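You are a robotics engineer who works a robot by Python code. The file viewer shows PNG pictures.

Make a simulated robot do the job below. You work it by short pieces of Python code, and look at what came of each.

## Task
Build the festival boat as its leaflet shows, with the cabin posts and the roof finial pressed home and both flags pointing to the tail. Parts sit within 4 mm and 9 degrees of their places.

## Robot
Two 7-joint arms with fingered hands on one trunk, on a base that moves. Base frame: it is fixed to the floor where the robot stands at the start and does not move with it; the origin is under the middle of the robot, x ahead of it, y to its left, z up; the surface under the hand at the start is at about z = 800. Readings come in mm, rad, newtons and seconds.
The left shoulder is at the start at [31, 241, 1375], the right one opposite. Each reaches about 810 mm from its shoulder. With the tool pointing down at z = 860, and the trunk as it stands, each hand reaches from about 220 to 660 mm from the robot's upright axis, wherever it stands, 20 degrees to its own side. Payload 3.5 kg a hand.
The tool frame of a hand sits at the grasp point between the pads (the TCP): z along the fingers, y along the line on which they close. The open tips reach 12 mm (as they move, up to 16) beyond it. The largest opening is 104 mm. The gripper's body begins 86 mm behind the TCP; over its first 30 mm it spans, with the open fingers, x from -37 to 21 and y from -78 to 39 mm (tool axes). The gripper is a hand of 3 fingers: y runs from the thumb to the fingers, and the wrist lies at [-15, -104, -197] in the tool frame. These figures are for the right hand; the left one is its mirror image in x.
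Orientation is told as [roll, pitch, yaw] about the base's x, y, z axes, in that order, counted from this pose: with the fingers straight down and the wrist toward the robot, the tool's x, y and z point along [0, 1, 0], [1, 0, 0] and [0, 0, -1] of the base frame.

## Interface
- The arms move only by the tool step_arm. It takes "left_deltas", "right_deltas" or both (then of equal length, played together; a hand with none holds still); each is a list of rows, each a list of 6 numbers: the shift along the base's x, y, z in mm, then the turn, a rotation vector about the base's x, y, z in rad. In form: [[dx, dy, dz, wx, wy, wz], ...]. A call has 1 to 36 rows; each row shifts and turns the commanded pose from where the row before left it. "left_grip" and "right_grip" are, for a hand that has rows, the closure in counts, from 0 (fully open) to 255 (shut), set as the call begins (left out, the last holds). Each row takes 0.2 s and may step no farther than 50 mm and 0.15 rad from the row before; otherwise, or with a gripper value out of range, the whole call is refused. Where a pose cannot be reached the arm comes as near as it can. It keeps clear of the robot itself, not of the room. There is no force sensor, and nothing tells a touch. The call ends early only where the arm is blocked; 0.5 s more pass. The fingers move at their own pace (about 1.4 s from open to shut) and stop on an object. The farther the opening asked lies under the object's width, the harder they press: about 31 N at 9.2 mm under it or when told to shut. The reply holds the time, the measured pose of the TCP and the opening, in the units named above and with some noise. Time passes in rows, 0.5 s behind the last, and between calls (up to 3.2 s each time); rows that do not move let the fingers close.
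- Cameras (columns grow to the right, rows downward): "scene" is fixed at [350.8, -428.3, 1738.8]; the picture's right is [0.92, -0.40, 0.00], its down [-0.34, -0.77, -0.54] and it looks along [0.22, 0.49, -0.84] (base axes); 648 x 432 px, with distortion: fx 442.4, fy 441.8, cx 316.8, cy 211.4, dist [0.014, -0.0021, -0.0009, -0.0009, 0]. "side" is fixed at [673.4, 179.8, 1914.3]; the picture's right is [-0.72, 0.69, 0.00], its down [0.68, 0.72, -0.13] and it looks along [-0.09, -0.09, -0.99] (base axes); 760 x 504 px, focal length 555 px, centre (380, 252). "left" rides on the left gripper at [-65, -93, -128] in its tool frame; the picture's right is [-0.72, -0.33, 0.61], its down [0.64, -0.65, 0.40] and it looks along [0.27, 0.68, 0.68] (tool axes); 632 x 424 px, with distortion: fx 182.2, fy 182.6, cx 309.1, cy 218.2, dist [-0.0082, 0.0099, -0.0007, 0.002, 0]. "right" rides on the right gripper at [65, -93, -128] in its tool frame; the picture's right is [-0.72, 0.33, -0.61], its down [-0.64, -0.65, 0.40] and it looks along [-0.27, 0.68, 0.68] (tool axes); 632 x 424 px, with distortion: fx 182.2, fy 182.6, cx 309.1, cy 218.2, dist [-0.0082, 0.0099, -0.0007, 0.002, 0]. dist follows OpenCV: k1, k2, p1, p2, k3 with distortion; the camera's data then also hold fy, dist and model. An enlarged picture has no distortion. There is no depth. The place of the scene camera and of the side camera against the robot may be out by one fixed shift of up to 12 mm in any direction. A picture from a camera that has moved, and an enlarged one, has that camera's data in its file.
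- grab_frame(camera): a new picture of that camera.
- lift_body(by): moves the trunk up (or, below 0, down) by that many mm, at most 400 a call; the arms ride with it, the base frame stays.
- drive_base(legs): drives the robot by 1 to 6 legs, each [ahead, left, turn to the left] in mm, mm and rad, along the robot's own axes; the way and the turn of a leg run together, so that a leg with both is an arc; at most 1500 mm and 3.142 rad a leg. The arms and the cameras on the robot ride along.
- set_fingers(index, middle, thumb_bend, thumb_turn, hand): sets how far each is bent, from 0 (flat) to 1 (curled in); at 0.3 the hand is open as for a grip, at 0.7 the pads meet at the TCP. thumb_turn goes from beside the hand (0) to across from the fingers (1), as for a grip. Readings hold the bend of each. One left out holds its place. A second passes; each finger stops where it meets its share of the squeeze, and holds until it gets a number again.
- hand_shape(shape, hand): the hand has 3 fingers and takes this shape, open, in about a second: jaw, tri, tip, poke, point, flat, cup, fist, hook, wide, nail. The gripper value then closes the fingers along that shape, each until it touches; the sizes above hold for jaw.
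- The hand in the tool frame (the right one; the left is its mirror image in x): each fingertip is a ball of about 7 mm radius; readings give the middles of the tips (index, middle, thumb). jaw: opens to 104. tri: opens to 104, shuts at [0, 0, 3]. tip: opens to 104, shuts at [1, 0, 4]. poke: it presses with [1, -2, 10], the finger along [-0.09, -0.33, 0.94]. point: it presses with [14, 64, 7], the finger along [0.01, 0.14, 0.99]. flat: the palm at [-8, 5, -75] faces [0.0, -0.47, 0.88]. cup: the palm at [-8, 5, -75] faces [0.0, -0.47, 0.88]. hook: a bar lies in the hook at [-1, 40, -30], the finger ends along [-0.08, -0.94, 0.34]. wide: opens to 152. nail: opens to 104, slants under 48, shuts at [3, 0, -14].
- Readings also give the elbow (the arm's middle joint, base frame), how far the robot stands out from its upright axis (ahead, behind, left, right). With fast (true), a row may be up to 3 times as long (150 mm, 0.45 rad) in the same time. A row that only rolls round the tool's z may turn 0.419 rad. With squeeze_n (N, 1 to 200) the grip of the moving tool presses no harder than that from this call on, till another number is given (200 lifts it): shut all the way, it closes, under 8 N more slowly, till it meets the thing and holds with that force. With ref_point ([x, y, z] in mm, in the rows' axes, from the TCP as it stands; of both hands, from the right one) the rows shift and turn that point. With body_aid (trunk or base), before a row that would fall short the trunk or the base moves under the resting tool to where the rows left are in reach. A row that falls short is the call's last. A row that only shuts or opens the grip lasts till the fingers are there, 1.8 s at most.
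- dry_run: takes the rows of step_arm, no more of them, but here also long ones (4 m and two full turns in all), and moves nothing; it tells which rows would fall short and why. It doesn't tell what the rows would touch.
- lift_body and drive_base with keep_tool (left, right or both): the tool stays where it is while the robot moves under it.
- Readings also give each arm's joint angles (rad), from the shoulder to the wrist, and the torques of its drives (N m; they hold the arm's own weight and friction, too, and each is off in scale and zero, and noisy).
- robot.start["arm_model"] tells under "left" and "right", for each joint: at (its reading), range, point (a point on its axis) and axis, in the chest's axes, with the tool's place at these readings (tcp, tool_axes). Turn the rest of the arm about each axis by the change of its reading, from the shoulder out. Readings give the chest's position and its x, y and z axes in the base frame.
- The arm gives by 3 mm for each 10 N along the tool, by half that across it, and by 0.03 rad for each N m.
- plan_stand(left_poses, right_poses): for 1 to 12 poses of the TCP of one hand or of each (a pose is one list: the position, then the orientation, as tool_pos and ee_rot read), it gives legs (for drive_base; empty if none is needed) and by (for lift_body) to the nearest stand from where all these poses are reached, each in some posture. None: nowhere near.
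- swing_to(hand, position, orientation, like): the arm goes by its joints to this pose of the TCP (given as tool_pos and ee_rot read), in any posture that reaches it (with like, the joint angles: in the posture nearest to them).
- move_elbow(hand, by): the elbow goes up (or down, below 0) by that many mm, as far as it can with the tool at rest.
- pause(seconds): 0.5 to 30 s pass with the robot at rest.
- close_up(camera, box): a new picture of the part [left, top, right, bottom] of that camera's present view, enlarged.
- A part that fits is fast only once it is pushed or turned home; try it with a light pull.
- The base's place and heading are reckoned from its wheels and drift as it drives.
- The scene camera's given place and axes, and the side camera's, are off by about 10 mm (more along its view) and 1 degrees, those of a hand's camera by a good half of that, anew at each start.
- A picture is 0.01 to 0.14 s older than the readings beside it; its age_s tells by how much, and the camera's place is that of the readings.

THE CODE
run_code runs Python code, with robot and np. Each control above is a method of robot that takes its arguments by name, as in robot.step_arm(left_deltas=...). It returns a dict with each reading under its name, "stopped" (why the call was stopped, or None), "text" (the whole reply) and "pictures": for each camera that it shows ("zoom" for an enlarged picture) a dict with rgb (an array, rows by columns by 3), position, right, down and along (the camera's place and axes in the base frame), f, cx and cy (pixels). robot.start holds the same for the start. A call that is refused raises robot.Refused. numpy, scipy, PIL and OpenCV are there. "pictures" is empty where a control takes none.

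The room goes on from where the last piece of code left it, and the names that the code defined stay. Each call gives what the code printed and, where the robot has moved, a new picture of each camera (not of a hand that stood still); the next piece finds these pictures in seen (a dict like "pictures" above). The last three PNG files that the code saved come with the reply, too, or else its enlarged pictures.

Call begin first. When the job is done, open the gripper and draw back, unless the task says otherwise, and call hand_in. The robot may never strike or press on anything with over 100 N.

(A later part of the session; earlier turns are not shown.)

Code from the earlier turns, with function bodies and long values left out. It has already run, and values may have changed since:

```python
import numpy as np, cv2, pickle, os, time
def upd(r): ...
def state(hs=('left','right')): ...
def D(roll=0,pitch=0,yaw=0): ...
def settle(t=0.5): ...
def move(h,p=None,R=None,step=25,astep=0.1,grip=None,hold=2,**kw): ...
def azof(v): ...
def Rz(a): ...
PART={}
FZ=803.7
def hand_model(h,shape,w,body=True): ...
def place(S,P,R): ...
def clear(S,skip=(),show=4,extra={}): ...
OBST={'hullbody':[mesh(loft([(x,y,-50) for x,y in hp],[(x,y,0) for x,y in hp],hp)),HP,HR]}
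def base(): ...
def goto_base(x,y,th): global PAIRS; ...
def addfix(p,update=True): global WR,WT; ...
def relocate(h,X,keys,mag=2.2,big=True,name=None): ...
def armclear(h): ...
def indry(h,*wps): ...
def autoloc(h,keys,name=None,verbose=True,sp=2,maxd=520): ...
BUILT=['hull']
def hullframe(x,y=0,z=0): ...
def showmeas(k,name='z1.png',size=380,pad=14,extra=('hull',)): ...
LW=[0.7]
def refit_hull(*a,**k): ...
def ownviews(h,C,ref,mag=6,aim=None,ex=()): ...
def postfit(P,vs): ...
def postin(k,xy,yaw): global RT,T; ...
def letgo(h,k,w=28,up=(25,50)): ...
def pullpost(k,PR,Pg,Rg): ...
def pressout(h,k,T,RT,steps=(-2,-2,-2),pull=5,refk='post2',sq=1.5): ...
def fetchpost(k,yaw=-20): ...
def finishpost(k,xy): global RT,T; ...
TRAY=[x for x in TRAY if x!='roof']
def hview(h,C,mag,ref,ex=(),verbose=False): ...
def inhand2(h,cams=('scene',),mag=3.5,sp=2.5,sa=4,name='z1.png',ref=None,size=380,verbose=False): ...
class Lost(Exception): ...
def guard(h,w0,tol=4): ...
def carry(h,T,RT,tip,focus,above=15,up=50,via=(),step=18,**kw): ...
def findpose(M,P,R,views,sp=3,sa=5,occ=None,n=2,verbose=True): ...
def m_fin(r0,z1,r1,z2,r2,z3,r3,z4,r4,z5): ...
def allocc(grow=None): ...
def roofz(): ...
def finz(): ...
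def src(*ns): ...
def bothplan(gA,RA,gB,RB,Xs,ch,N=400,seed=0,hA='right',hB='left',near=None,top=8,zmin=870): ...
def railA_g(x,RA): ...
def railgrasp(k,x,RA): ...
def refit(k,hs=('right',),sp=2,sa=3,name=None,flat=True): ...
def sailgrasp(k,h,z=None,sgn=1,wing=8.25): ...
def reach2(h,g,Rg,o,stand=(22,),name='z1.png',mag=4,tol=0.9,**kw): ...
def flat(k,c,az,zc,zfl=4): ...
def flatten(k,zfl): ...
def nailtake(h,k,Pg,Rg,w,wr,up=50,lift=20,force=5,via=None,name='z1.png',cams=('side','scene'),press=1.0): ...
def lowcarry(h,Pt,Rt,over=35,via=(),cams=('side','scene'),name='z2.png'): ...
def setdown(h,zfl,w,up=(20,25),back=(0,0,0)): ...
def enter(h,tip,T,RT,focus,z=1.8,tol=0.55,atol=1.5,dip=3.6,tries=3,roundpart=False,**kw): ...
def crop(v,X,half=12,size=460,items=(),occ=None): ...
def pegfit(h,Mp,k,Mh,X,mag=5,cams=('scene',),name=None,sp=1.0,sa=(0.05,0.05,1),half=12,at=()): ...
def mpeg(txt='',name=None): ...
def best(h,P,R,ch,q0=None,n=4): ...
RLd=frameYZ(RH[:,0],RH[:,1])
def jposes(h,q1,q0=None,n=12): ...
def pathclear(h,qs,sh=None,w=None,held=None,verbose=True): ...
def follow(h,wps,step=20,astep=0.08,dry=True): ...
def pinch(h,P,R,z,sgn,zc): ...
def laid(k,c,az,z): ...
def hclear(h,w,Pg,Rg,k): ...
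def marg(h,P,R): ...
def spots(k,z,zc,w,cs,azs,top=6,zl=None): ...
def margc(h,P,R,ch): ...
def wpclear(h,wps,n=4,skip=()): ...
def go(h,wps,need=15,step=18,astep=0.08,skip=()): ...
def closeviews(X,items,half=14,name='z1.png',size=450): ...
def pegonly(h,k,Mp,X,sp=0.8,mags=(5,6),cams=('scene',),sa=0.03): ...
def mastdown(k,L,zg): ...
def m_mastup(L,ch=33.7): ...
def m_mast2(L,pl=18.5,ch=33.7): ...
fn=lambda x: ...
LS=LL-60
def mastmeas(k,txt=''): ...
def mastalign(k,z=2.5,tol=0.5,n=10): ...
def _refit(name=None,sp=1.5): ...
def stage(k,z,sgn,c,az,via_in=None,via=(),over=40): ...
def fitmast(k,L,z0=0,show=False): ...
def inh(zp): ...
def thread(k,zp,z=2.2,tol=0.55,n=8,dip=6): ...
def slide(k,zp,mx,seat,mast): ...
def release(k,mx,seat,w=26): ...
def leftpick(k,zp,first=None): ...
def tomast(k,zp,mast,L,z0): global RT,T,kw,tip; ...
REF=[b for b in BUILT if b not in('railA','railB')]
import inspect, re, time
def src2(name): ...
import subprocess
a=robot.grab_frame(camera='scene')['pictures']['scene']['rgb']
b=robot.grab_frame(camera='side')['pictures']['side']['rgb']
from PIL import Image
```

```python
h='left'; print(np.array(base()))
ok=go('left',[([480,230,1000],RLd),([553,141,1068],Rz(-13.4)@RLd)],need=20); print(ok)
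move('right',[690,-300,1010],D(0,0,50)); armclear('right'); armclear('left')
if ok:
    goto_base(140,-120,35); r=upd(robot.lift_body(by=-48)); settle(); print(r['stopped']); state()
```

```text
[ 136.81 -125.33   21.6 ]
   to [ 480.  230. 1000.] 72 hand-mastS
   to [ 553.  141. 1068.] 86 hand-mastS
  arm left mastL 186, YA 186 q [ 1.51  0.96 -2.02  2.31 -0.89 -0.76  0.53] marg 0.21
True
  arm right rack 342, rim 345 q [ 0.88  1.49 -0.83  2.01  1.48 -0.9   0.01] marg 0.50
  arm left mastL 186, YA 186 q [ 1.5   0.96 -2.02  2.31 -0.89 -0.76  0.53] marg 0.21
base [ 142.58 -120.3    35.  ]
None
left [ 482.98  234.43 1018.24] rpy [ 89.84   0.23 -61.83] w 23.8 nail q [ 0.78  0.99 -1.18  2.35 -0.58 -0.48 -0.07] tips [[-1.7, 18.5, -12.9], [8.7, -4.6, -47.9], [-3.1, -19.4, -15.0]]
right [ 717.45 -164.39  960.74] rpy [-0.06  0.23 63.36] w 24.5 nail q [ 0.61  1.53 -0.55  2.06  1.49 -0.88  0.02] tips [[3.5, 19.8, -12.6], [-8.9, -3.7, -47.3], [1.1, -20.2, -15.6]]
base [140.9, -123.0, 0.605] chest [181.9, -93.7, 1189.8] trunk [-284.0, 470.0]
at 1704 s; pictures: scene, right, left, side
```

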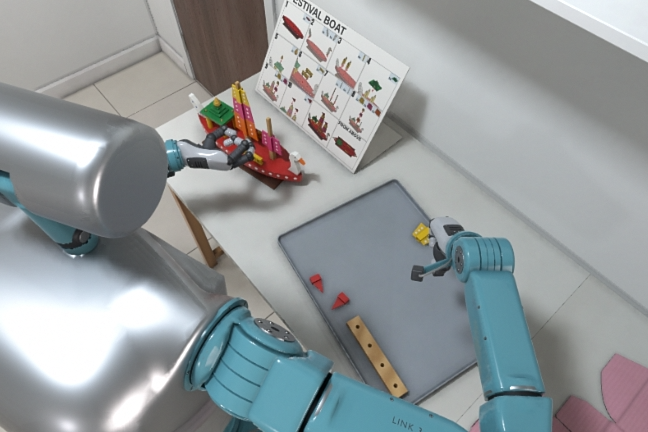

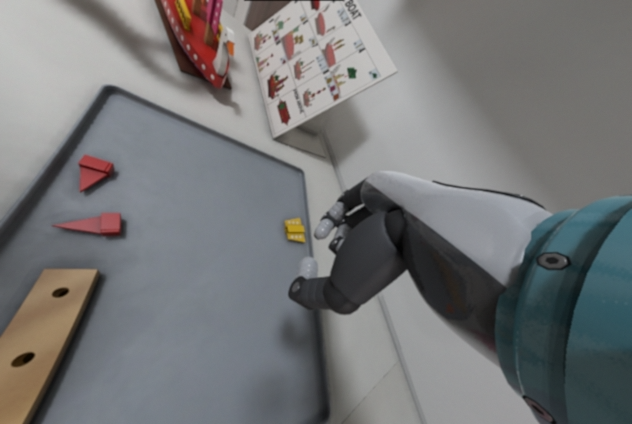

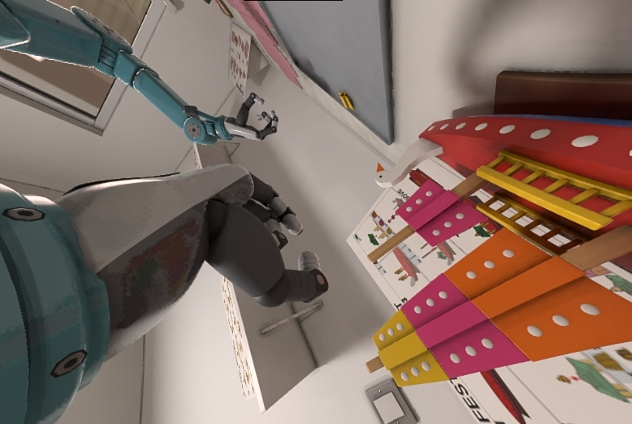

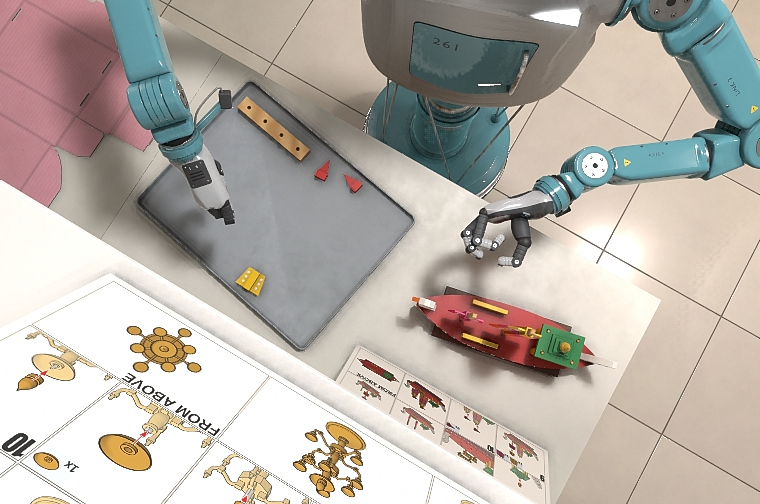

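```python
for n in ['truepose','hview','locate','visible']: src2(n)
print(list(PART.keys()), list(OBST.keys()), TRAY, REF)
p=relocate('left',hullframe(20,0,60)[0],REF,mag=1.7,name='z1.png')
q=autoloc('right',REF+TRAY,name='z2.png'); addfix(q)
state()
```

```text
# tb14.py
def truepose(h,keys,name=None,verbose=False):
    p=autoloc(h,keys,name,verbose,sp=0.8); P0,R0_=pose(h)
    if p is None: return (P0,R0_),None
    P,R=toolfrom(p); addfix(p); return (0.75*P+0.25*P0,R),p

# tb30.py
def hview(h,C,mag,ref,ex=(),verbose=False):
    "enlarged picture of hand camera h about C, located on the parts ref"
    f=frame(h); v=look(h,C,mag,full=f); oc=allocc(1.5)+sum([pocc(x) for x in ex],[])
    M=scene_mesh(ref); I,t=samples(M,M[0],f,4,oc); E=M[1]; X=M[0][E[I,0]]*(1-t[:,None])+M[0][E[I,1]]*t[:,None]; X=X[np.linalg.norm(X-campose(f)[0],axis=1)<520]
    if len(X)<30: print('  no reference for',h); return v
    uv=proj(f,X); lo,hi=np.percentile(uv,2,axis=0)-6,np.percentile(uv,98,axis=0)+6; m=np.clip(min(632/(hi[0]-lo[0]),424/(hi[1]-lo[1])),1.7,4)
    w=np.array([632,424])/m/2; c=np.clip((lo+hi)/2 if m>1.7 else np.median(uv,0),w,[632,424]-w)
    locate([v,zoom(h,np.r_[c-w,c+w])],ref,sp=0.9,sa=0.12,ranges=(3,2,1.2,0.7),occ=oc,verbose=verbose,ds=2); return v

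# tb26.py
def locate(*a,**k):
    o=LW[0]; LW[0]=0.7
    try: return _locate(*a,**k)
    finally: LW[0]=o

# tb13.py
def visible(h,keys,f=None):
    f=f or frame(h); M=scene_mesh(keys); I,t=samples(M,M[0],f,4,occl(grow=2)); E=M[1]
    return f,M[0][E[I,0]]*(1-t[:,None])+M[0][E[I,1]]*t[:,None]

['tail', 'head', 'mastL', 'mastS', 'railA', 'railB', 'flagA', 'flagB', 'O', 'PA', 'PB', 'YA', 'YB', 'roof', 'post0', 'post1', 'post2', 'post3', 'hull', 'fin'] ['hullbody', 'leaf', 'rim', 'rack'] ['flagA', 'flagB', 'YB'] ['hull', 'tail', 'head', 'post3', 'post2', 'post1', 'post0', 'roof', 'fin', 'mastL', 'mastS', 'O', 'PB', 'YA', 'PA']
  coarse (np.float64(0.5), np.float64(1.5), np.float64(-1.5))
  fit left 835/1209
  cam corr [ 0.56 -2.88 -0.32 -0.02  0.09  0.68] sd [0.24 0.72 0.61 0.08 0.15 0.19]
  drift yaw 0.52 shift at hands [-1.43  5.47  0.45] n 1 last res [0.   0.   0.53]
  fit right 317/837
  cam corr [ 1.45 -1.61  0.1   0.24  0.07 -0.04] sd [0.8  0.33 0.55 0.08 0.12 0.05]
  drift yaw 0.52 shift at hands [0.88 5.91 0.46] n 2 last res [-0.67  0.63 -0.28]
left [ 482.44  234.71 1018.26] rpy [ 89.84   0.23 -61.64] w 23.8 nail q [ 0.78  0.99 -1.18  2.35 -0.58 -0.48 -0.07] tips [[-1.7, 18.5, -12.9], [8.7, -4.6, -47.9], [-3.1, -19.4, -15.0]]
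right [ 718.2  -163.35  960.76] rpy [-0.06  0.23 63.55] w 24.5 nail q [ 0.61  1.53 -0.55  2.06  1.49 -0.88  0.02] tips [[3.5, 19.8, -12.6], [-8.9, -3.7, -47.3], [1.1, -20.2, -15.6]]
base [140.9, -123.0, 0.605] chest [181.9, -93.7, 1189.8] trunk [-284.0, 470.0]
at 1704 s; pictures: z1.png, z2.png
```

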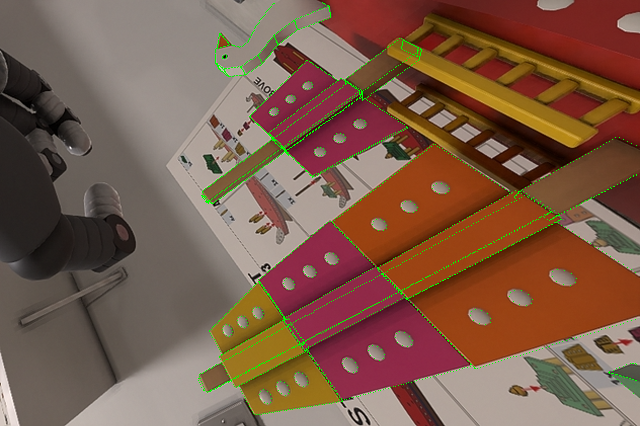

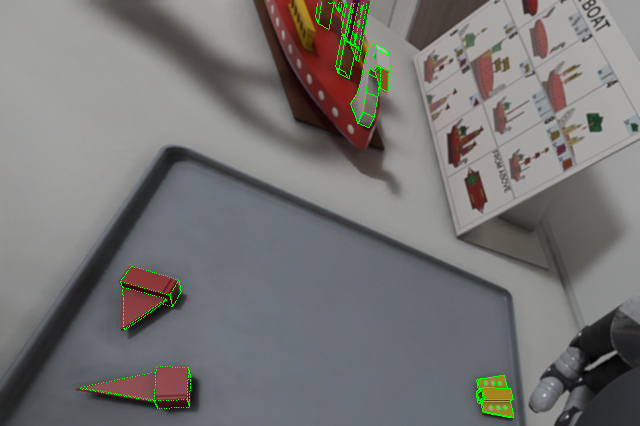

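```python
refit('YB',name='z1.png'); flatten('YB',7)
M,P,R=PART['YB']; Pg,Rg=pinch('right',P,R,19,1,FZ+15.25); print(Pg,azof(Rg[:,1]),marg('right',Pg,Rg))
clear(place(hand_model('right','nail',24),Pg,Rg),skip=['YB'])
o=spots('YB',19,FZ+15.25,24,[(592,15),(600,30),(610,20),(590,35),(620,45),(610,50),(600,50)],[70,80,90,100,110],top=10,zl=23)
```

```text
search 0.73 [ 0.03 -0.05  0.32 -0.34 -0.53  0.16]
  refit YB [818.61 -50.8  810.69] moved [ 0.04 -0.   -0.01] [-0.03 -0.07 -0.04] up-az -164.8
[802.53 -54.55 804.95] 105.18256302087534 0.7947987394085569
  clear table 11.7, rim 24.3, leaf 186.8, rack 204.2
  right pick 1 yaw 105 marg 0.79 clear 24.3
  right pick -1 yaw -75 marg 0.16 clear 25.7
   ((600, 50), 70, -1, 15, 12, 18, np.float64(0.46), np.float64(0.59))
   ((590, 35), 70, -1, 29, 25, 28, np.float64(0.46), np.float64(0.62))
   ((600, 50), 80, -1, 17, 18, 20, np.float64(0.45), np.float64(0.51))
   ((590, 35), 80, -1, 31, 31, 30, np.float64(0.45), np.float64(0.53))
   ((610, 50), 70, -1, 16, 13, 18, np.float64(0.43), np.float64(0.57))
   ((600, 50), 90, -1, 20, 24, 23, np.float64(0.43), np.float64(0.43))
   ((610, 50), 80, -1, 18, 19, 21, np.float64(0.42), np.float64(0.49))
   ((600, 30), 70, -1, 35, 31, 33, np.float64(0.42), np.float64(0.6))
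   ((590, 35), 90, -1, 33, 36, 34, np.float64(0.42), np.float64(0.46))
   ((592, 15), 70, -1, 49, 45, 45, np.float64(0.41), np.float64(0.62))
at 1704 s; pictures: z1.png
```

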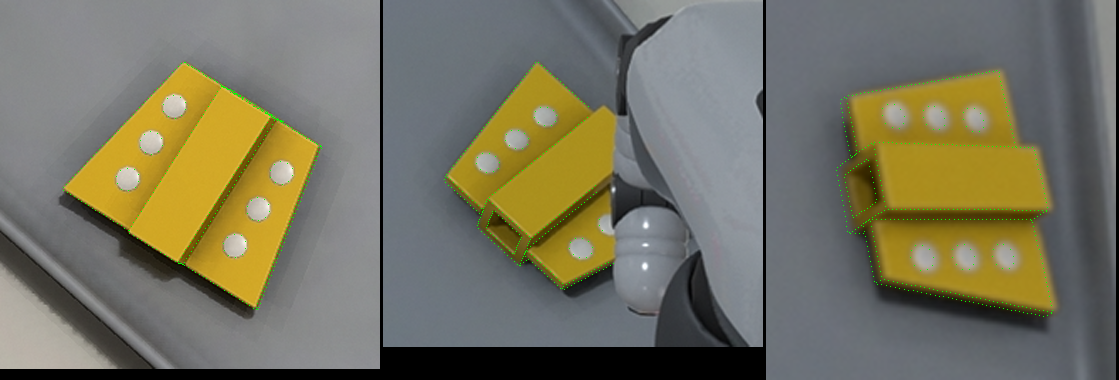

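```python
for c,az in [((592,15),90),((590,30),90),((590,30),100),((590,35),95)]:
    P2,R2=flat('YB',np.array(c,float),az,19,zfl=7); Pr,Rr=pinch('right',P2,R2,19,1,FZ+15.25); Pl,Rl=pinch('left',P2,R2,23,-1,FZ+15.25)
    print(c,az,round(marg('right',Pr,Rr),2),round(marg('left',Pl,Rl),2),round(hclear('right',24,Pr,Rr,'YB')),round(hclear('left',24,Pl,Rl,'YB')))
ok=stage('YB',19,1,(590,30),92,via_in=[(np.array([780,-80,900.]),D(0,0,95))],via=[((700,-20,850),55)]); print(ok)
```

```text
(592, 15) 90 0.17 0.37 53 54
(590, 30) 90 0.17 0.41 51 40
(590, 30) 100 0.27 0.37 49 36
(590, 35) 95 0.22 0.4 47 34
  clear YB -0.3, table 11.7, rim 24.3, leaf 186.8
  arm right rack 182, rim 193 q [ 1.06  0.71 -0.7   0.99  1.56 -1.37 -1.21] marg 0.64
  drift yaw 0.52 shift at hands [1.23 6.58 0.48] n 3 last res [-0.16 -0.16 -0.21]
    err [ -0.24   0.04 -22.66] deg [-0.14 -0.4   0.15]
    err [ 0.25  0.91 -3.13] deg [-0.16  0.35 -0.41]
  arm right rim 143, table 157 q [ 1.03  0.64 -0.7   0.83  1.54 -1.32 -1.35] marg 0.69
    err [-0.45  0.13 -0.82] deg [-0.17  0.38 -0.44]
    err [-0.31  0.24 -0.91] deg [-0.09  0.3  -0.34]
  right w 10.6 [[3.8, 10.7, -13.6], [-9.0, -3.8, -56.2], [2.2, -14.2, -15.0]]
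  right w 9.9 [[3.8, 10.7, -13.6], [-8.4, -3.9, -56.8], [2.2, -14.2, -15.0]]
  search 0.61 [-0.59 -0.46 -1.27 -0.49 -1.95 -0.01]
  fit right 181/252, side 116/122, scene 169/258
  moved [ 0.   -0.01  0.01 -0.04  0.03 -0.01] sd [0.1  0.17 0.26 0.63 0.72 0.39]
  in hand [-15.88  -1.1   -5.1 ] change [ 0.62 -0.5   0.65] [ 1.5  -1.34  0.16] tool-read [-0.85  0.96  0.75]
[[ 0.    0.02  1.  ]
 [-1.    0.03  0.  ]
 [-0.03 -1.    0.02]]
  clear table 12.9, rim 54.0, flagB 66.1, flagA 120.8
move off by [-2.    1.5   1.86] deg 0.2
  arm right rim 56, rack 58 q [ 0.55  0.34 -0.9   2.   -0.14 -1.89  1.4 ] marg 0.12
  search 0.59 [-1.42  0.49  0.61 -1.62 -0.34 -2.53]
  fit right 151/255, side 121/170, scene 132/174
  moved [ 0.   -0.   -0.   -0.09  0.06 -0.01] sd [0.13 0.12 0.21 0.71 0.65 0.35]
  in hand [-15.07  -3.33  -6.66] change [ 0.81 -2.23 -1.56] [-0.02 -2.53  2.61] tool-read [ 0.15 -1.1  -1.45]
  above target [-4.22  0.46  8.12]
  search 0.75 [0.58 0.93 1.11 1.5  1.15 1.  ]
  refit YB [587.47  12.49 812.12] moved [1.02 1.02 0.54] [2.3  0.33 1.38] up-az 90.9
True
at 1732 s; pictures: scene, right, side, z2.png, z3.png, z1.png
```

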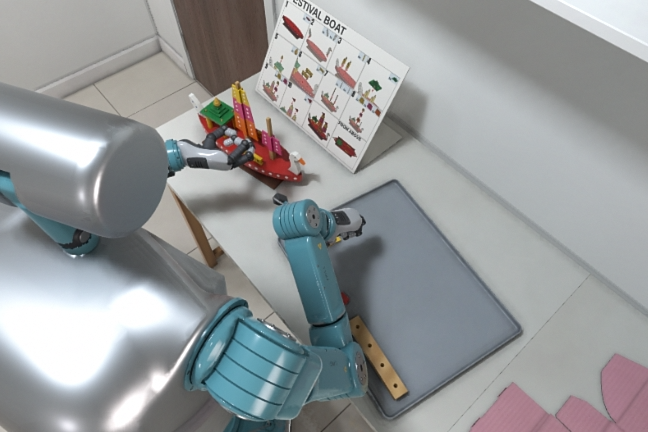

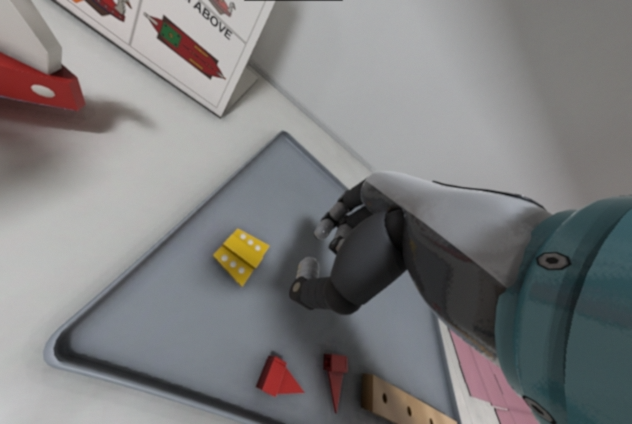

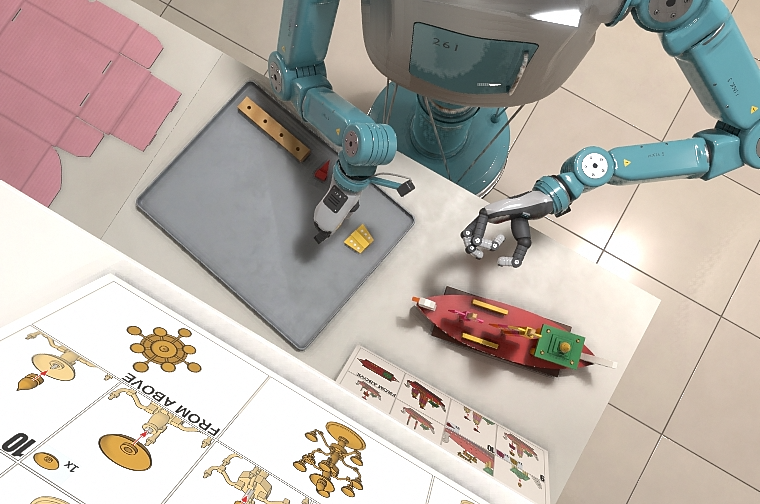

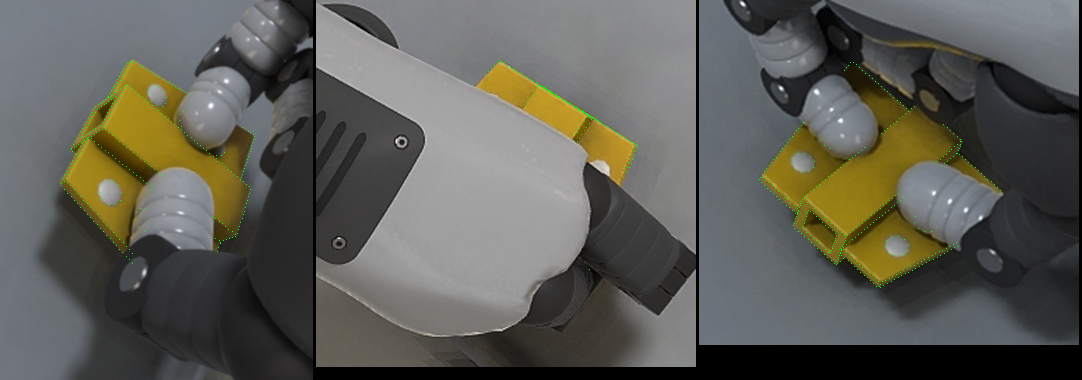

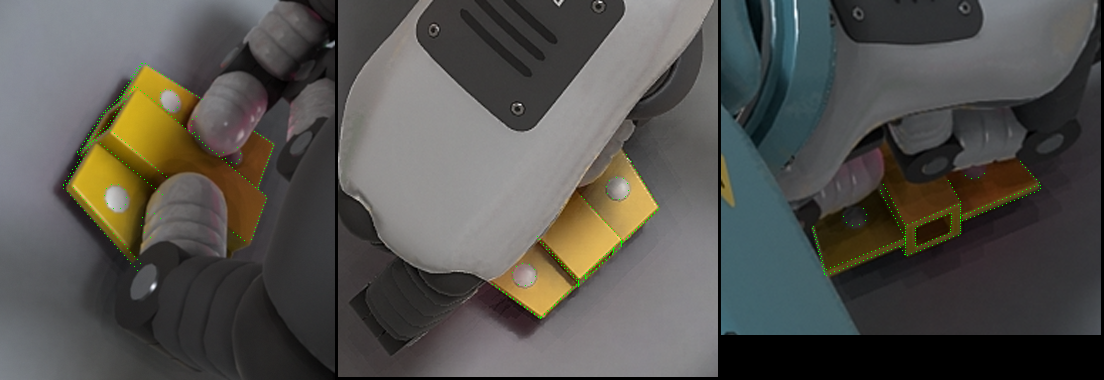

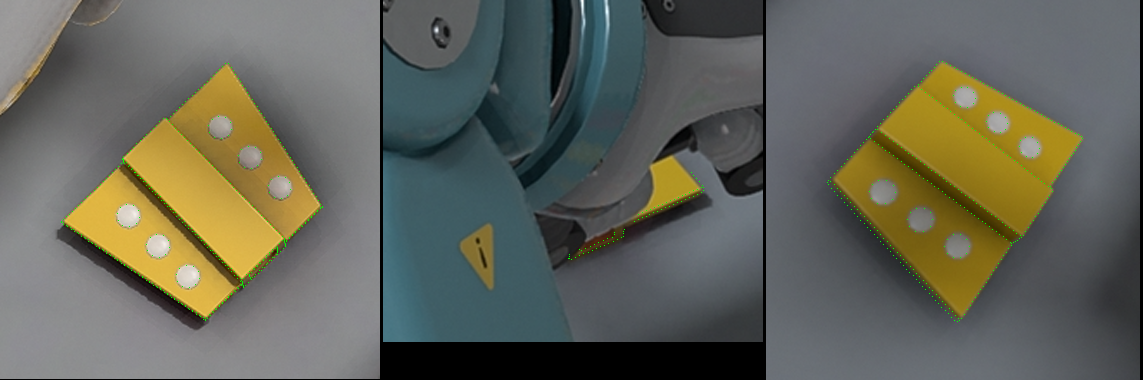

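```python
print(indry('right',([660,-120,930],D(0,0,30)),([690,-300,960],D(0,0,50))))
move('right',[660,-120,930],D(0,0,30)); armclear('right'); settle(); refit('YB',name=None); flatten('YB',7)
h='left'; ok=leftpick('YB',23,first=[485,225,1020]); print(ok)
```

```text
True
  arm right rim 92, rack 97 q [ 0.28  0.69 -0.04  2.41  0.53 -1.76  0.59] marg 0.10
  search 0.77 [ 0.01 -0.16 -0.16  0.1  -0.25 -0.08]
  refit YB [587.46  12.32 810.48] moved [-0.01 -0.17 -0.22] [-0.   -0.45  0.06] up-az 91.0
move off by [ 1.15 -0.37  3.66] deg 0.2
  arm right table 160, rim 177 q [-0.19  0.79  0.87  2.18  1.25 -1.63 -0.23] marg 0.33
   to [ 485.  225. 1020.] 89 hand-mastS
   to [535. 120. 995.] 94 hand-mastS
   to [575.  50. 925.] 113 hand-YB
  arm left table 156, mastS 174 q [ 1.03 -0.01 -1.09  1.75  0.52 -1.5   0.26] marg 0.40
  clear YB -0.3, table 11.7, rim 38.3, flagB 74.7
move off by [-0.17  2.98  1.21] deg 0.5
  arm left table 142, mastS 170 q [ 0.96 -0.04 -1.19  1.6   0.35 -1.4   0.72] marg 0.37
move off by [-1.02 -2.83 -1.99] deg 0.3
    err [ -2.22  -0.72 -20.94] deg [-0.04 -0.24  0.12]
    err [-0.28  0.39 -4.64] deg [0.05 0.1  0.12]
  arm left table 131, rim 140 q [ 0.9  -0.03 -1.25  1.49  0.3  -1.26  0.73] marg 0.37
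    err [-0.94  1.46 -0.57] deg [-0.32  0.12  0.32]
    err [-1.1   1.56 -0.79] deg [-0.39  0.13  0.35]
  left w 10.1 [[-2.8, 10.2, -13.7], [8.8, -5.0, -56.0], [-2.4, -15.2, -13.9]]
  left w 9.3 [[-2.8, 10.2, -13.7], [8.8, -2.7, -59.5], [-2.4, -15.2, -13.9]]
  search 0.56 [-2.39  0.65 -1.35  0.95  1.8   0.97]
  fit left 214/269, scene 36/264, right 155/261
  moved [-0.01 -0.    0.01  0.03  0.04  0.02] sd [0.14 0.14 0.2  0.57 0.49 0.39]
  in hand [-24.53  -2.55  -4.05] change [ 0.67 -1.95  1.7 ] [ 2.44  1.31 -1.22] tool-read [ 0.76  0.02 -0.27]
[[-0.02 -0.02  1.  ]
 [-1.    0.04 -0.02]
 [-0.04 -1.   -0.02]]
    pinch at [-1.54 -3.03 -4.59] rot [ 1.3 -1.2 -2.4] w 9.3
   to [588.  38. 841.] 19 part-table
   to [610.  10. 885.] 46 part-table
   to [625.  20. 915.] 76 part-table
   to [640.  30. 928.] 20 hand-rim
  arm left table 95, rim 96 q [ 1.17  0.06 -1.85  1.62 -0.74 -0.96  0.29] marg 0.46
  no reference for left
  search 0.47 [ 0.42  1.34  0.35  2.4  -1.04 -3.09]
  fit left 136/269, side 246/392, scene 147/218, right 36/180
  moved [-0.01  0.   -0.02 -0.05  0.06 -0.  ] sd [0.13 0.13 0.14 0.38 0.44 0.41]
  in hand [-24.27  -4.08  -2.63] change [ 0.26 -1.52  1.42] [-3.26  1.41  1.37] tool-read [-0.95 -1.11  0.23]
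    pinch at [-1.3  -4.05 -3.72] rot [2.7 0.1 0.8] w 9.9
True
at 1759 s; pictures: scene, right, left, side, z1.png
```

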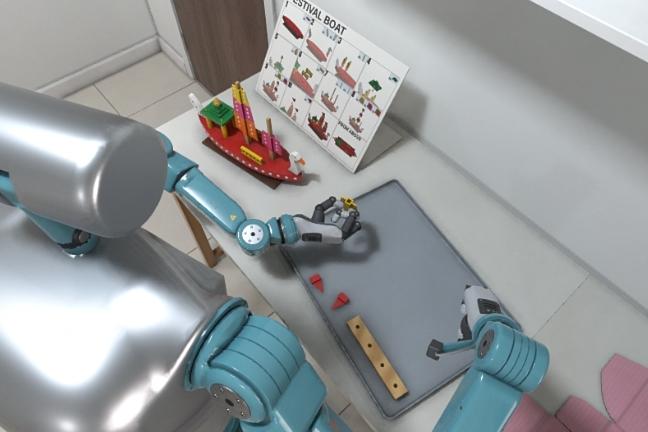

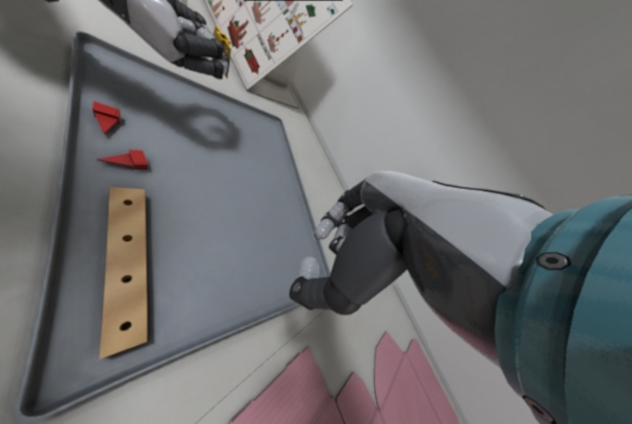

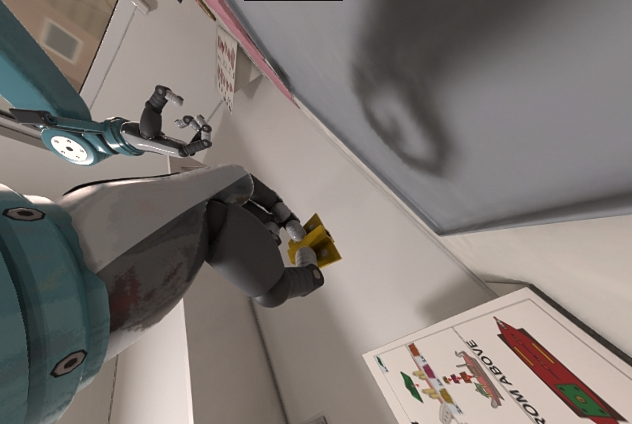

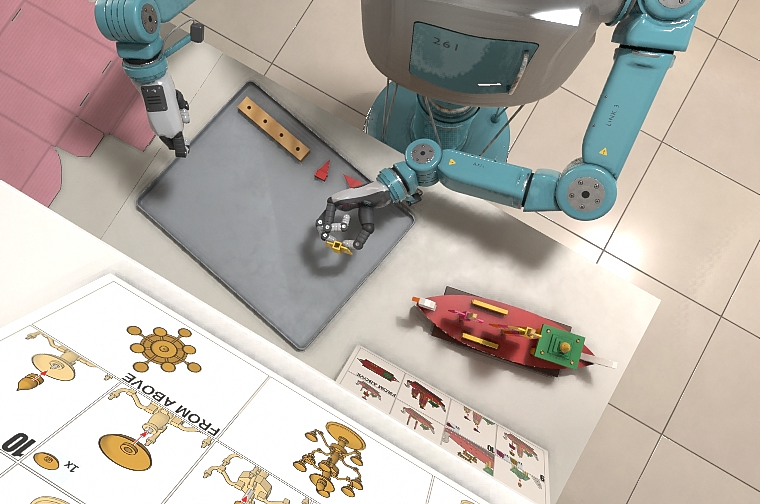

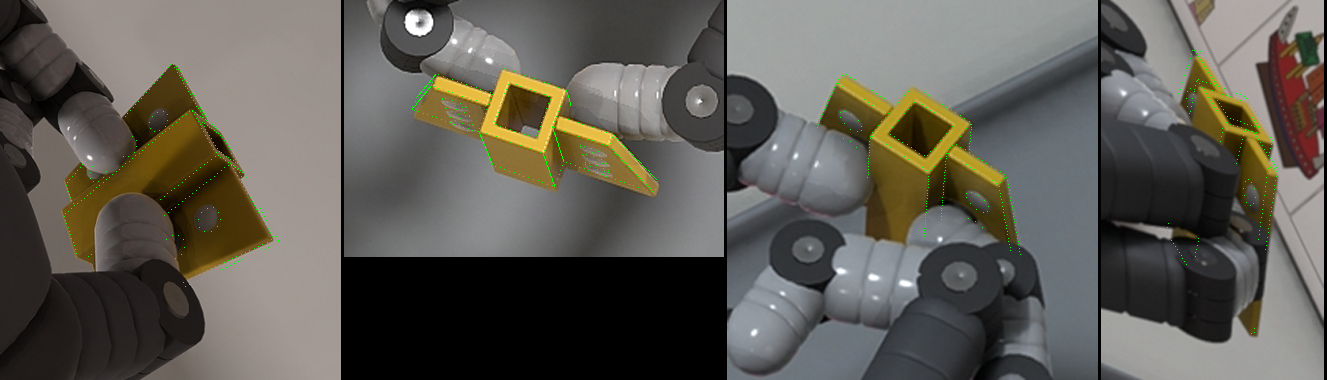

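```python
h='left'; LW[0]=0.45; refit_hull(); ok=tomast('YB',23,'mastS',LS,87); print(ok)
if ok: showmeas('YB','z1.png',380)
```

```text
hull moved [-0.03 -0.03  0.  ] deg 0.00
  mastS top moved [ 0.41  0.18 -0.  ] lean/yaw [ 0.12 -0.2  -1.95]
   to [ 620.   50. 1035.] 47 hand-rim
   to [ 540.  190. 1046.] 72 part-mastS
   to [ 556.  278. 1046.] 28 part-mastS
   to [ 556.  278. 1046.] 28 part-mastS
   to [ 556.  278. 1034.] 17 part-mastS
  arm left YA 139, mastL 140 q [ 1.4   0.9  -1.65  2.09 -0.6  -0.47  0.35] marg 0.43
  search 0.46 [-1.86  1.62 -0.42 -1.77  3.41 -0.3 ]
   tip [-1.68  3.49 16.43] deg [ 3.65  0.78 -0.32] | slip [ 2.    2.08 -0.5 ] [ 3.56  0.66 -0.05]
    pinch at [-1.76 -6.32 -4.34] rot [-0.9 -0.5  0.9] w 9.9
  search 0.48 [ 2.8  -2.42  0.76  5.36 -5.66  1.29]
    pinch at [-1.09 -2.69 -3.46] rot [ 7.1  1.4 -0.8] w 9.9
True
at 1766 s; pictures: scene, left, side, z1.png
```

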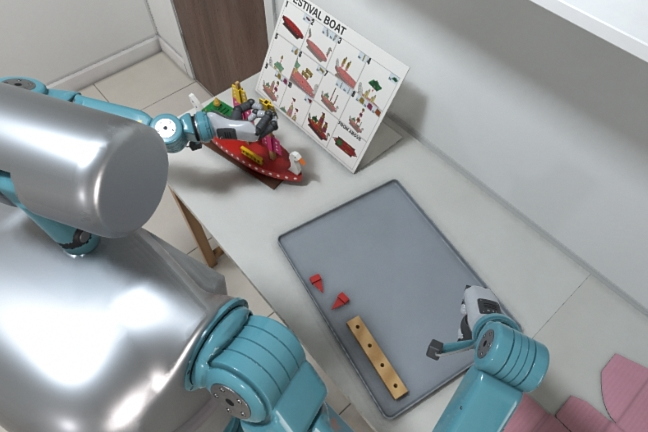

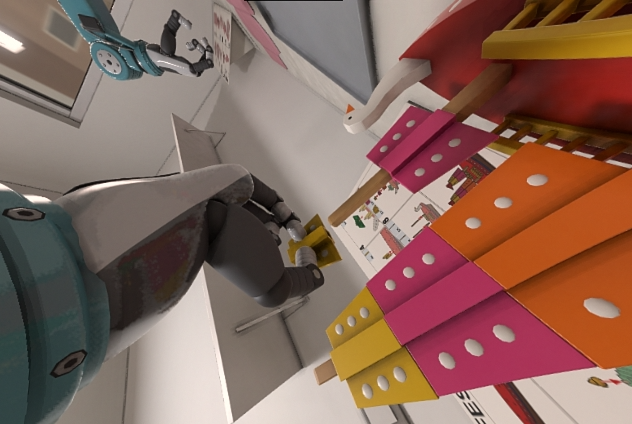

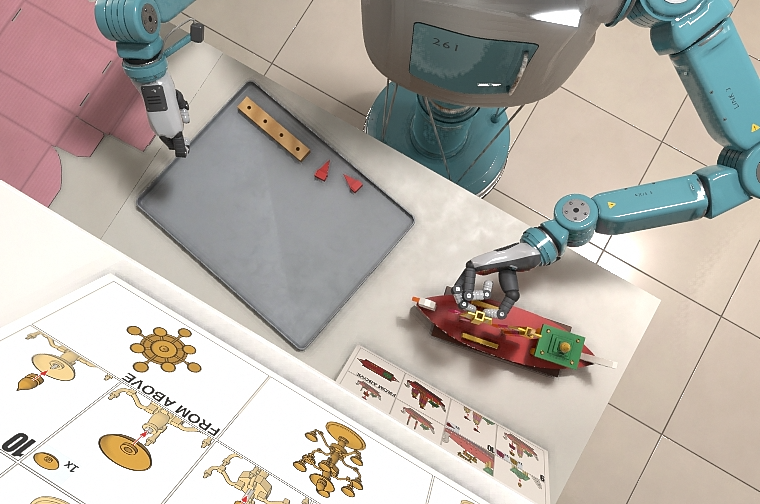

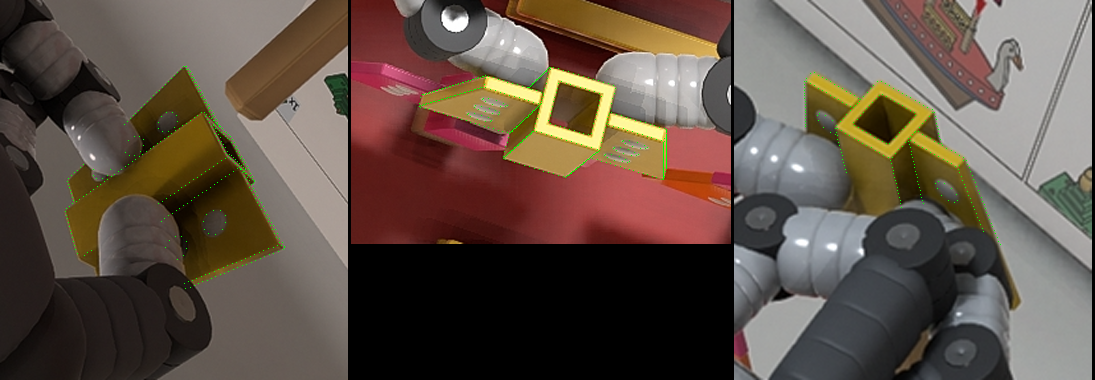

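```python
ok=thread('YB',23); print(ok); showmeas('YB','z1.png',380)
```

```text
s tip [ 2.07 -5.96  7.67] deg [-7.81 -2.03  1.88] | slip [-2.87 -4.13  0.42] [-8.  -2.   1.6]
  search 0.58 [ 0.09 -0.02  0.12  0.4  -0.13 -0.07]
  0 tip [-1.72  0.29  1.65] deg [-1.4  -0.35 -0.09] | slip [-0.12 -0.2   0.02] [-0.3   0.   -0.05]
  search 0.60 [-0.1   0.04  0.07  0.36  0.18  0.13]
  1 tip [ 1.65 -0.58  1.88] deg [-0.49 -0.32 -0.03] | slip [ 0.01 -0.05 -0.01] [-0.09 -0.05 -0.06]
  search 0.60 [0.1  0.06 0.11 0.12 0.38 0.22]
  2 tip [-0.97  0.58  2.12] deg [-0.55 -0.21 -0.02] | slip [-0.13 -0.15  0.02] [0.01 0.05 0.05]
  search 0.59 [-0.3   0.15  0.06  0.29  0.28  0.11]
  3 tip [-0.28 -0.31  2.23] deg [-0.59 -0.27  0.02] | slip [0.12 0.12 0.01] [-0.06 -0.04  0.07]
  search 0.60 [-0.06  0.09  0.14  0.3   0.18  0.05]
  dip tip [-0.25 -0.41 -6.45] deg [-0.64 -0.28 -0.06] | slip [0.02 0.   0.01] [-0.05 -0.02 -0.13]
    pinch at [-1.03 -2.56 -3.39] rot [ 7.6  1.5 -0.7] w 9.9
True
at 1771 s; pictures: scene, left, side, z1.png
```

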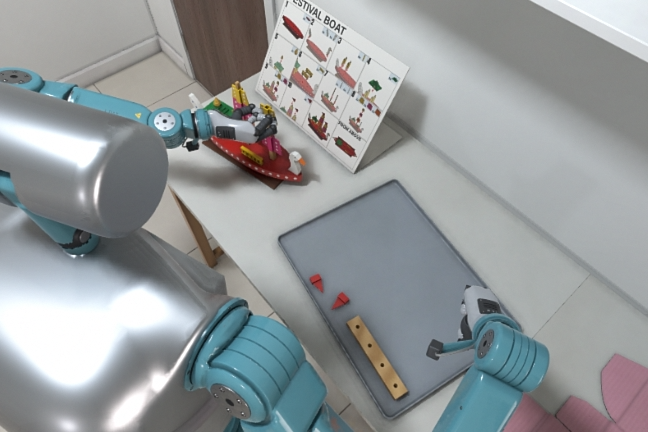

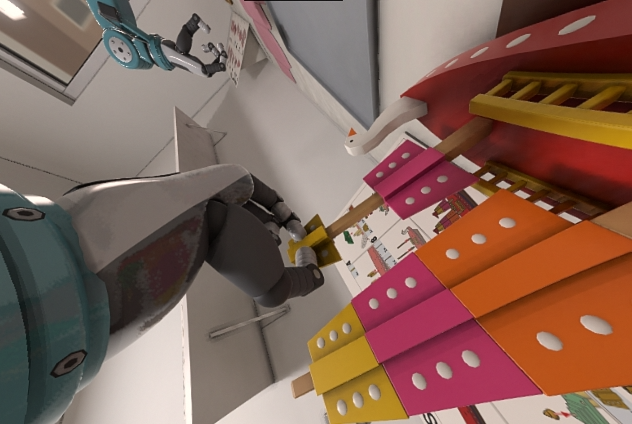

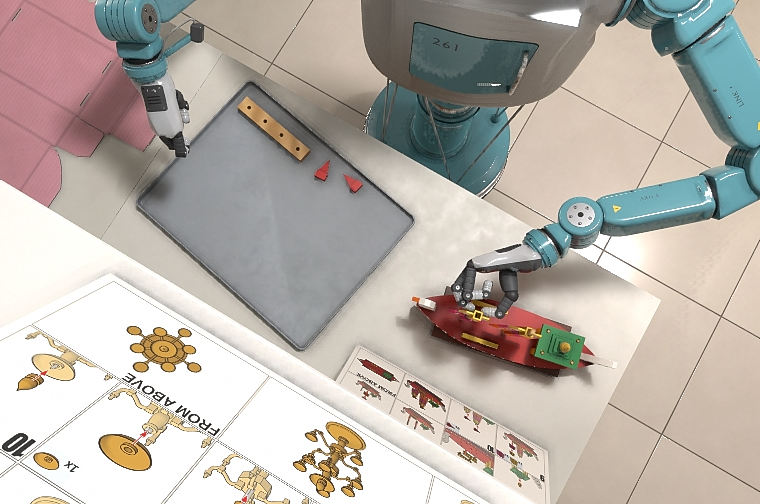

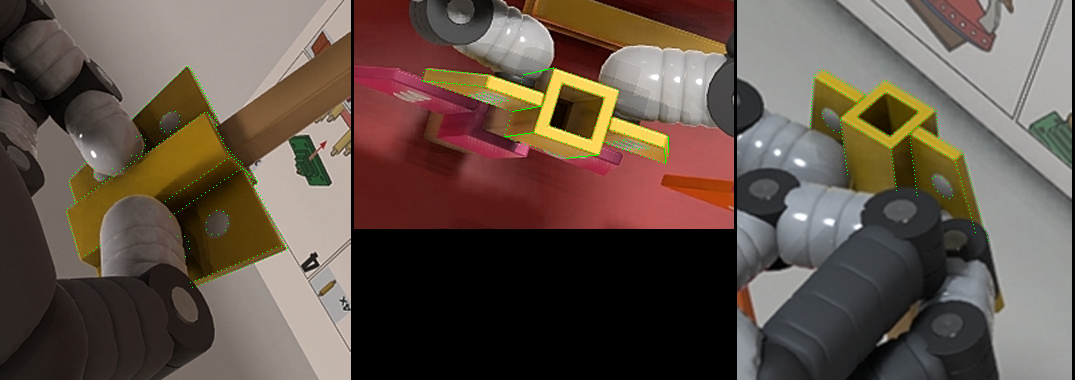

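```python
ok=slide('YB',23,88,84.8,'mastS'); print(ok)
if ok:
    release('YB',88,84.8,w=24); refit_hull(); REF=[b for b in BUILT if not b.startswith('rail')]; print(BUILT,TRAY)
```

```text
start tip [-0.43 -0.52 51.87] deg [-0.52 -0.48 -0.64] | slip [0.02 0.   0.01] [-0.05 -0.02 -0.13]
  clear PB 15.7, PA 16.6, O 19.6, YA 34.9
  search 0.59 [ 0.24  0.24  0.23 -0.13  0.2   0.22]
  dz 10 tip [ 0.27  0.22 42.01] deg [-0.63 -0.32 -0.57] | slip [-0.15 -0.43  0.06] [-0.05  0.24  0.09]
    pinch at [-0.92 -2.51 -2.99] rot [ 7.7  1.3 -0.7] w 9.9
  search 0.56 [-1.35  0.77  0.04 -0.18  0.09  0.47]
  dz 18 tip [ 0.   -2.26 23.71] deg [-0.64 -0.09 -1.05] | slip [1.2  0.65 0.08] [-0.06  0.21 -0.51]
    pinch at [-0.9  -3.8  -3.68] rot [ 7.7  1.1 -0.2] w 9.9
  search 0.56 [ 0.73 -0.84 -0.14 -0.29 -1.61  0.29]
  dz 19 tip [-0.65 -0.08  5.03] deg [-1.96  1.08 -0.58] | slip [-1.61 -0.64 -0.36] [-1.31  1.1   0.5 ]
    pinch at [-1.23 -2.63 -3.5 ] rot [ 9.  -0.  -0.6] w 9.9
  search 0.56 [ 0.26  0.15  0.05 -0.07  0.22  0.24]
  dz 4 tip [-0.46 -0.07  1.24] deg [-1.95  1.22 -0.49] | slip [-0.2  -0.32 -0.03] [-0.04  0.16  0.09]
    pinch at [-1.21 -2.5  -3.19] rot [ 9.1 -0.2 -0.6] w 9.9
True
  fit side 336/518, scene 343/427, left 247/387
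  moved [ 0.01 -0.   -0.04 -0.01  0.02 -0.05] sd [0.08 0.09 0.12 0.29 0.26 0.27]
  YB origin tip [-0.1  -0.88 -0.12] deg [-0.41  0.01 -0.85] | slip
  hull moved [-0.04 -0.02  0.  ] deg 0.00
['hull', 'tail', 'head', 'post3', 'post2', 'post1', 'post0', 'roof', 'fin', 'railA', 'railB', 'mastL', 'mastS', 'O', 'PB', 'YA', 'PA', 'YB'] ['flagA', 'flagB']
at 1783 s; pictures: scene, left, side, z2.png
```

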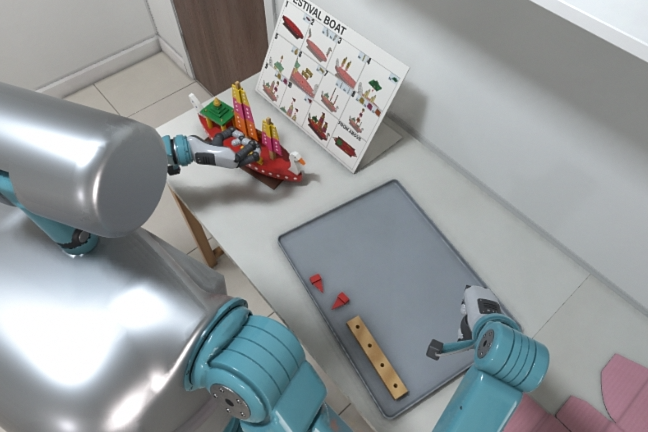

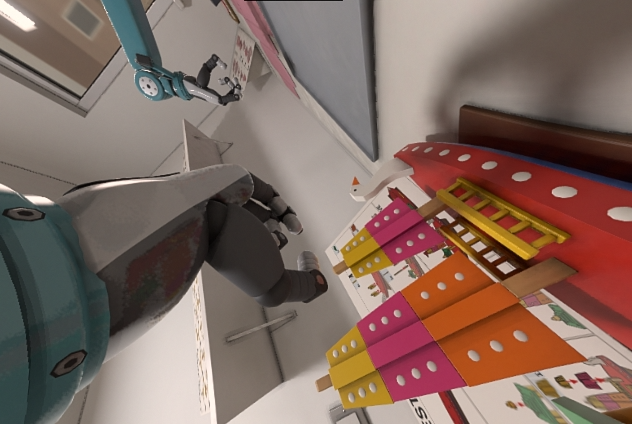

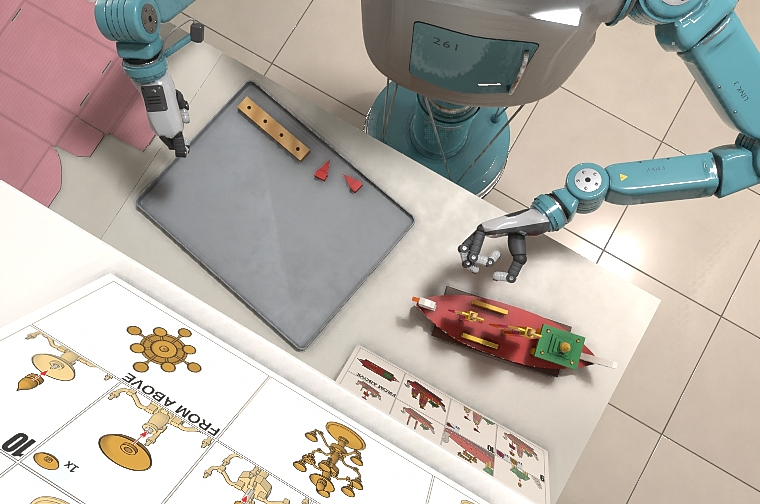

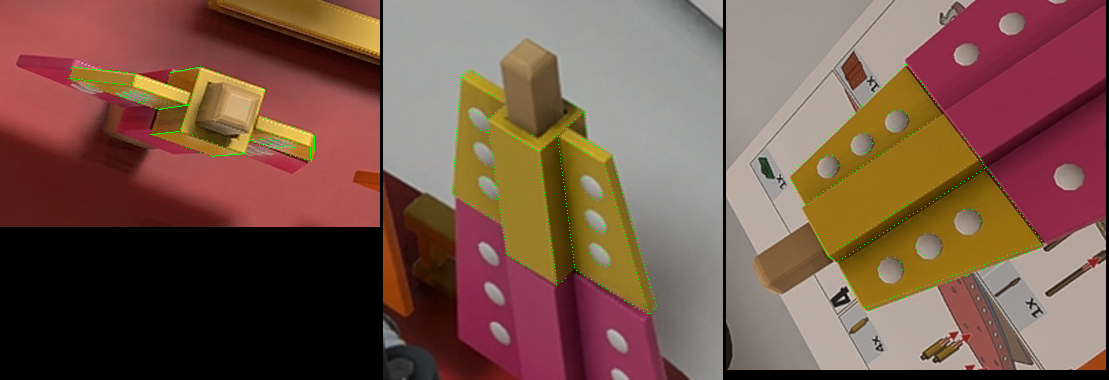

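```python
M=PART['flagA'][0]; print(len(M), M[0].shape); print(np.round(M[0],2))
print(subprocess.run("grep -n -i 'flag' tb*.py | head -20",shell=True,capture_output=True,text=True).stdout)
move('right',[660,-170,905],D(0,0,60)); armclear('right'); settle()
refit('flagA',name='z1.png'); flatten('flagA',7); refit('flagB',name='z2.png'); flatten('flagB',7)
for k in('flagA','flagB'): print(PART[k][1],PART[k][2])
```

```text
3 (22, 3)
[[ -6.94  -6.94   0.  ]
 [  6.94  -6.94   0.  ]
 [  6.94  -6.94  22.66]
 [ -6.94  -6.94  22.66]
 [ -6.94   6.94   0.  ]
 [  6.94   6.94   0.  ]
 [  6.94   6.94  22.66]
 [ -6.94   6.94  22.66]
 [ -6.94  -0.96   0.46]
 [-35.9   -0.96  10.3 ]
 [ -6.94  -0.96  20.  ]
 [ -6.94   0.96   0.46]
 [-35.9    0.96  10.3 ]
 [ -6.94   0.96  20.  ]
 [ -4.5   -4.5    0.  ]
 [  4.5   -4.5    0.  ]
 [  4.5    4.5    0.  ]
 [ -4.5    4.5    0.  ]
 [ -4.5   -4.5    0.  ]
 [  4.5   -4.5    0.  ]
 [  4.5    4.5    0.  ]
 [ -4.5    4.5    0.  ]]
tb7.py:4:def m_flag(w=14,h=23,L=36,t=2,z0=0,z1=20,zt=10): return mesh(sq(w,0,h),prism([(-w/2,z0),(-L,zt),(-w/2,z1)],-t/2,t/2),rect(9,9,0))

move off by [-1.4  -0.57 -2.61] deg 0.2
  arm right table 130, rim 137 q [-0.04  0.77  0.31  2.29  1.   -1.44 -0.08] marg 0.23
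  search 0.64 [-0.09  0.19 -0.42  1.35  0.23  1.25]
  refit flagA [ 550.3  -108.93  810.32] moved [-0.21  0.49 -0.36] [ 0.46 -0.23  0.69] up-az -70.0
  search 0.71 [-0.6  -0.09  0.22 -0.46  0.51  0.22]
  refit flagB [506.57 -53.44 810.78] moved [-0.7   0.13  0.09] [-0.59  0.69 -0.67] up-az 2.5
[ 550.3  -108.93  810.7 ] [[ 0.94  0.    0.34]
 [ 0.34  0.   -0.94]
 [-0.    1.    0.  ]]
[506.57 -53.44 810.7 ] [[-0.04  0.    1.  ]
 [ 1.    0.    0.04]
 [ 0.    1.    0.  ]]
at 1785 s; pictures: scene, right, side, z1.png, z2.png
```

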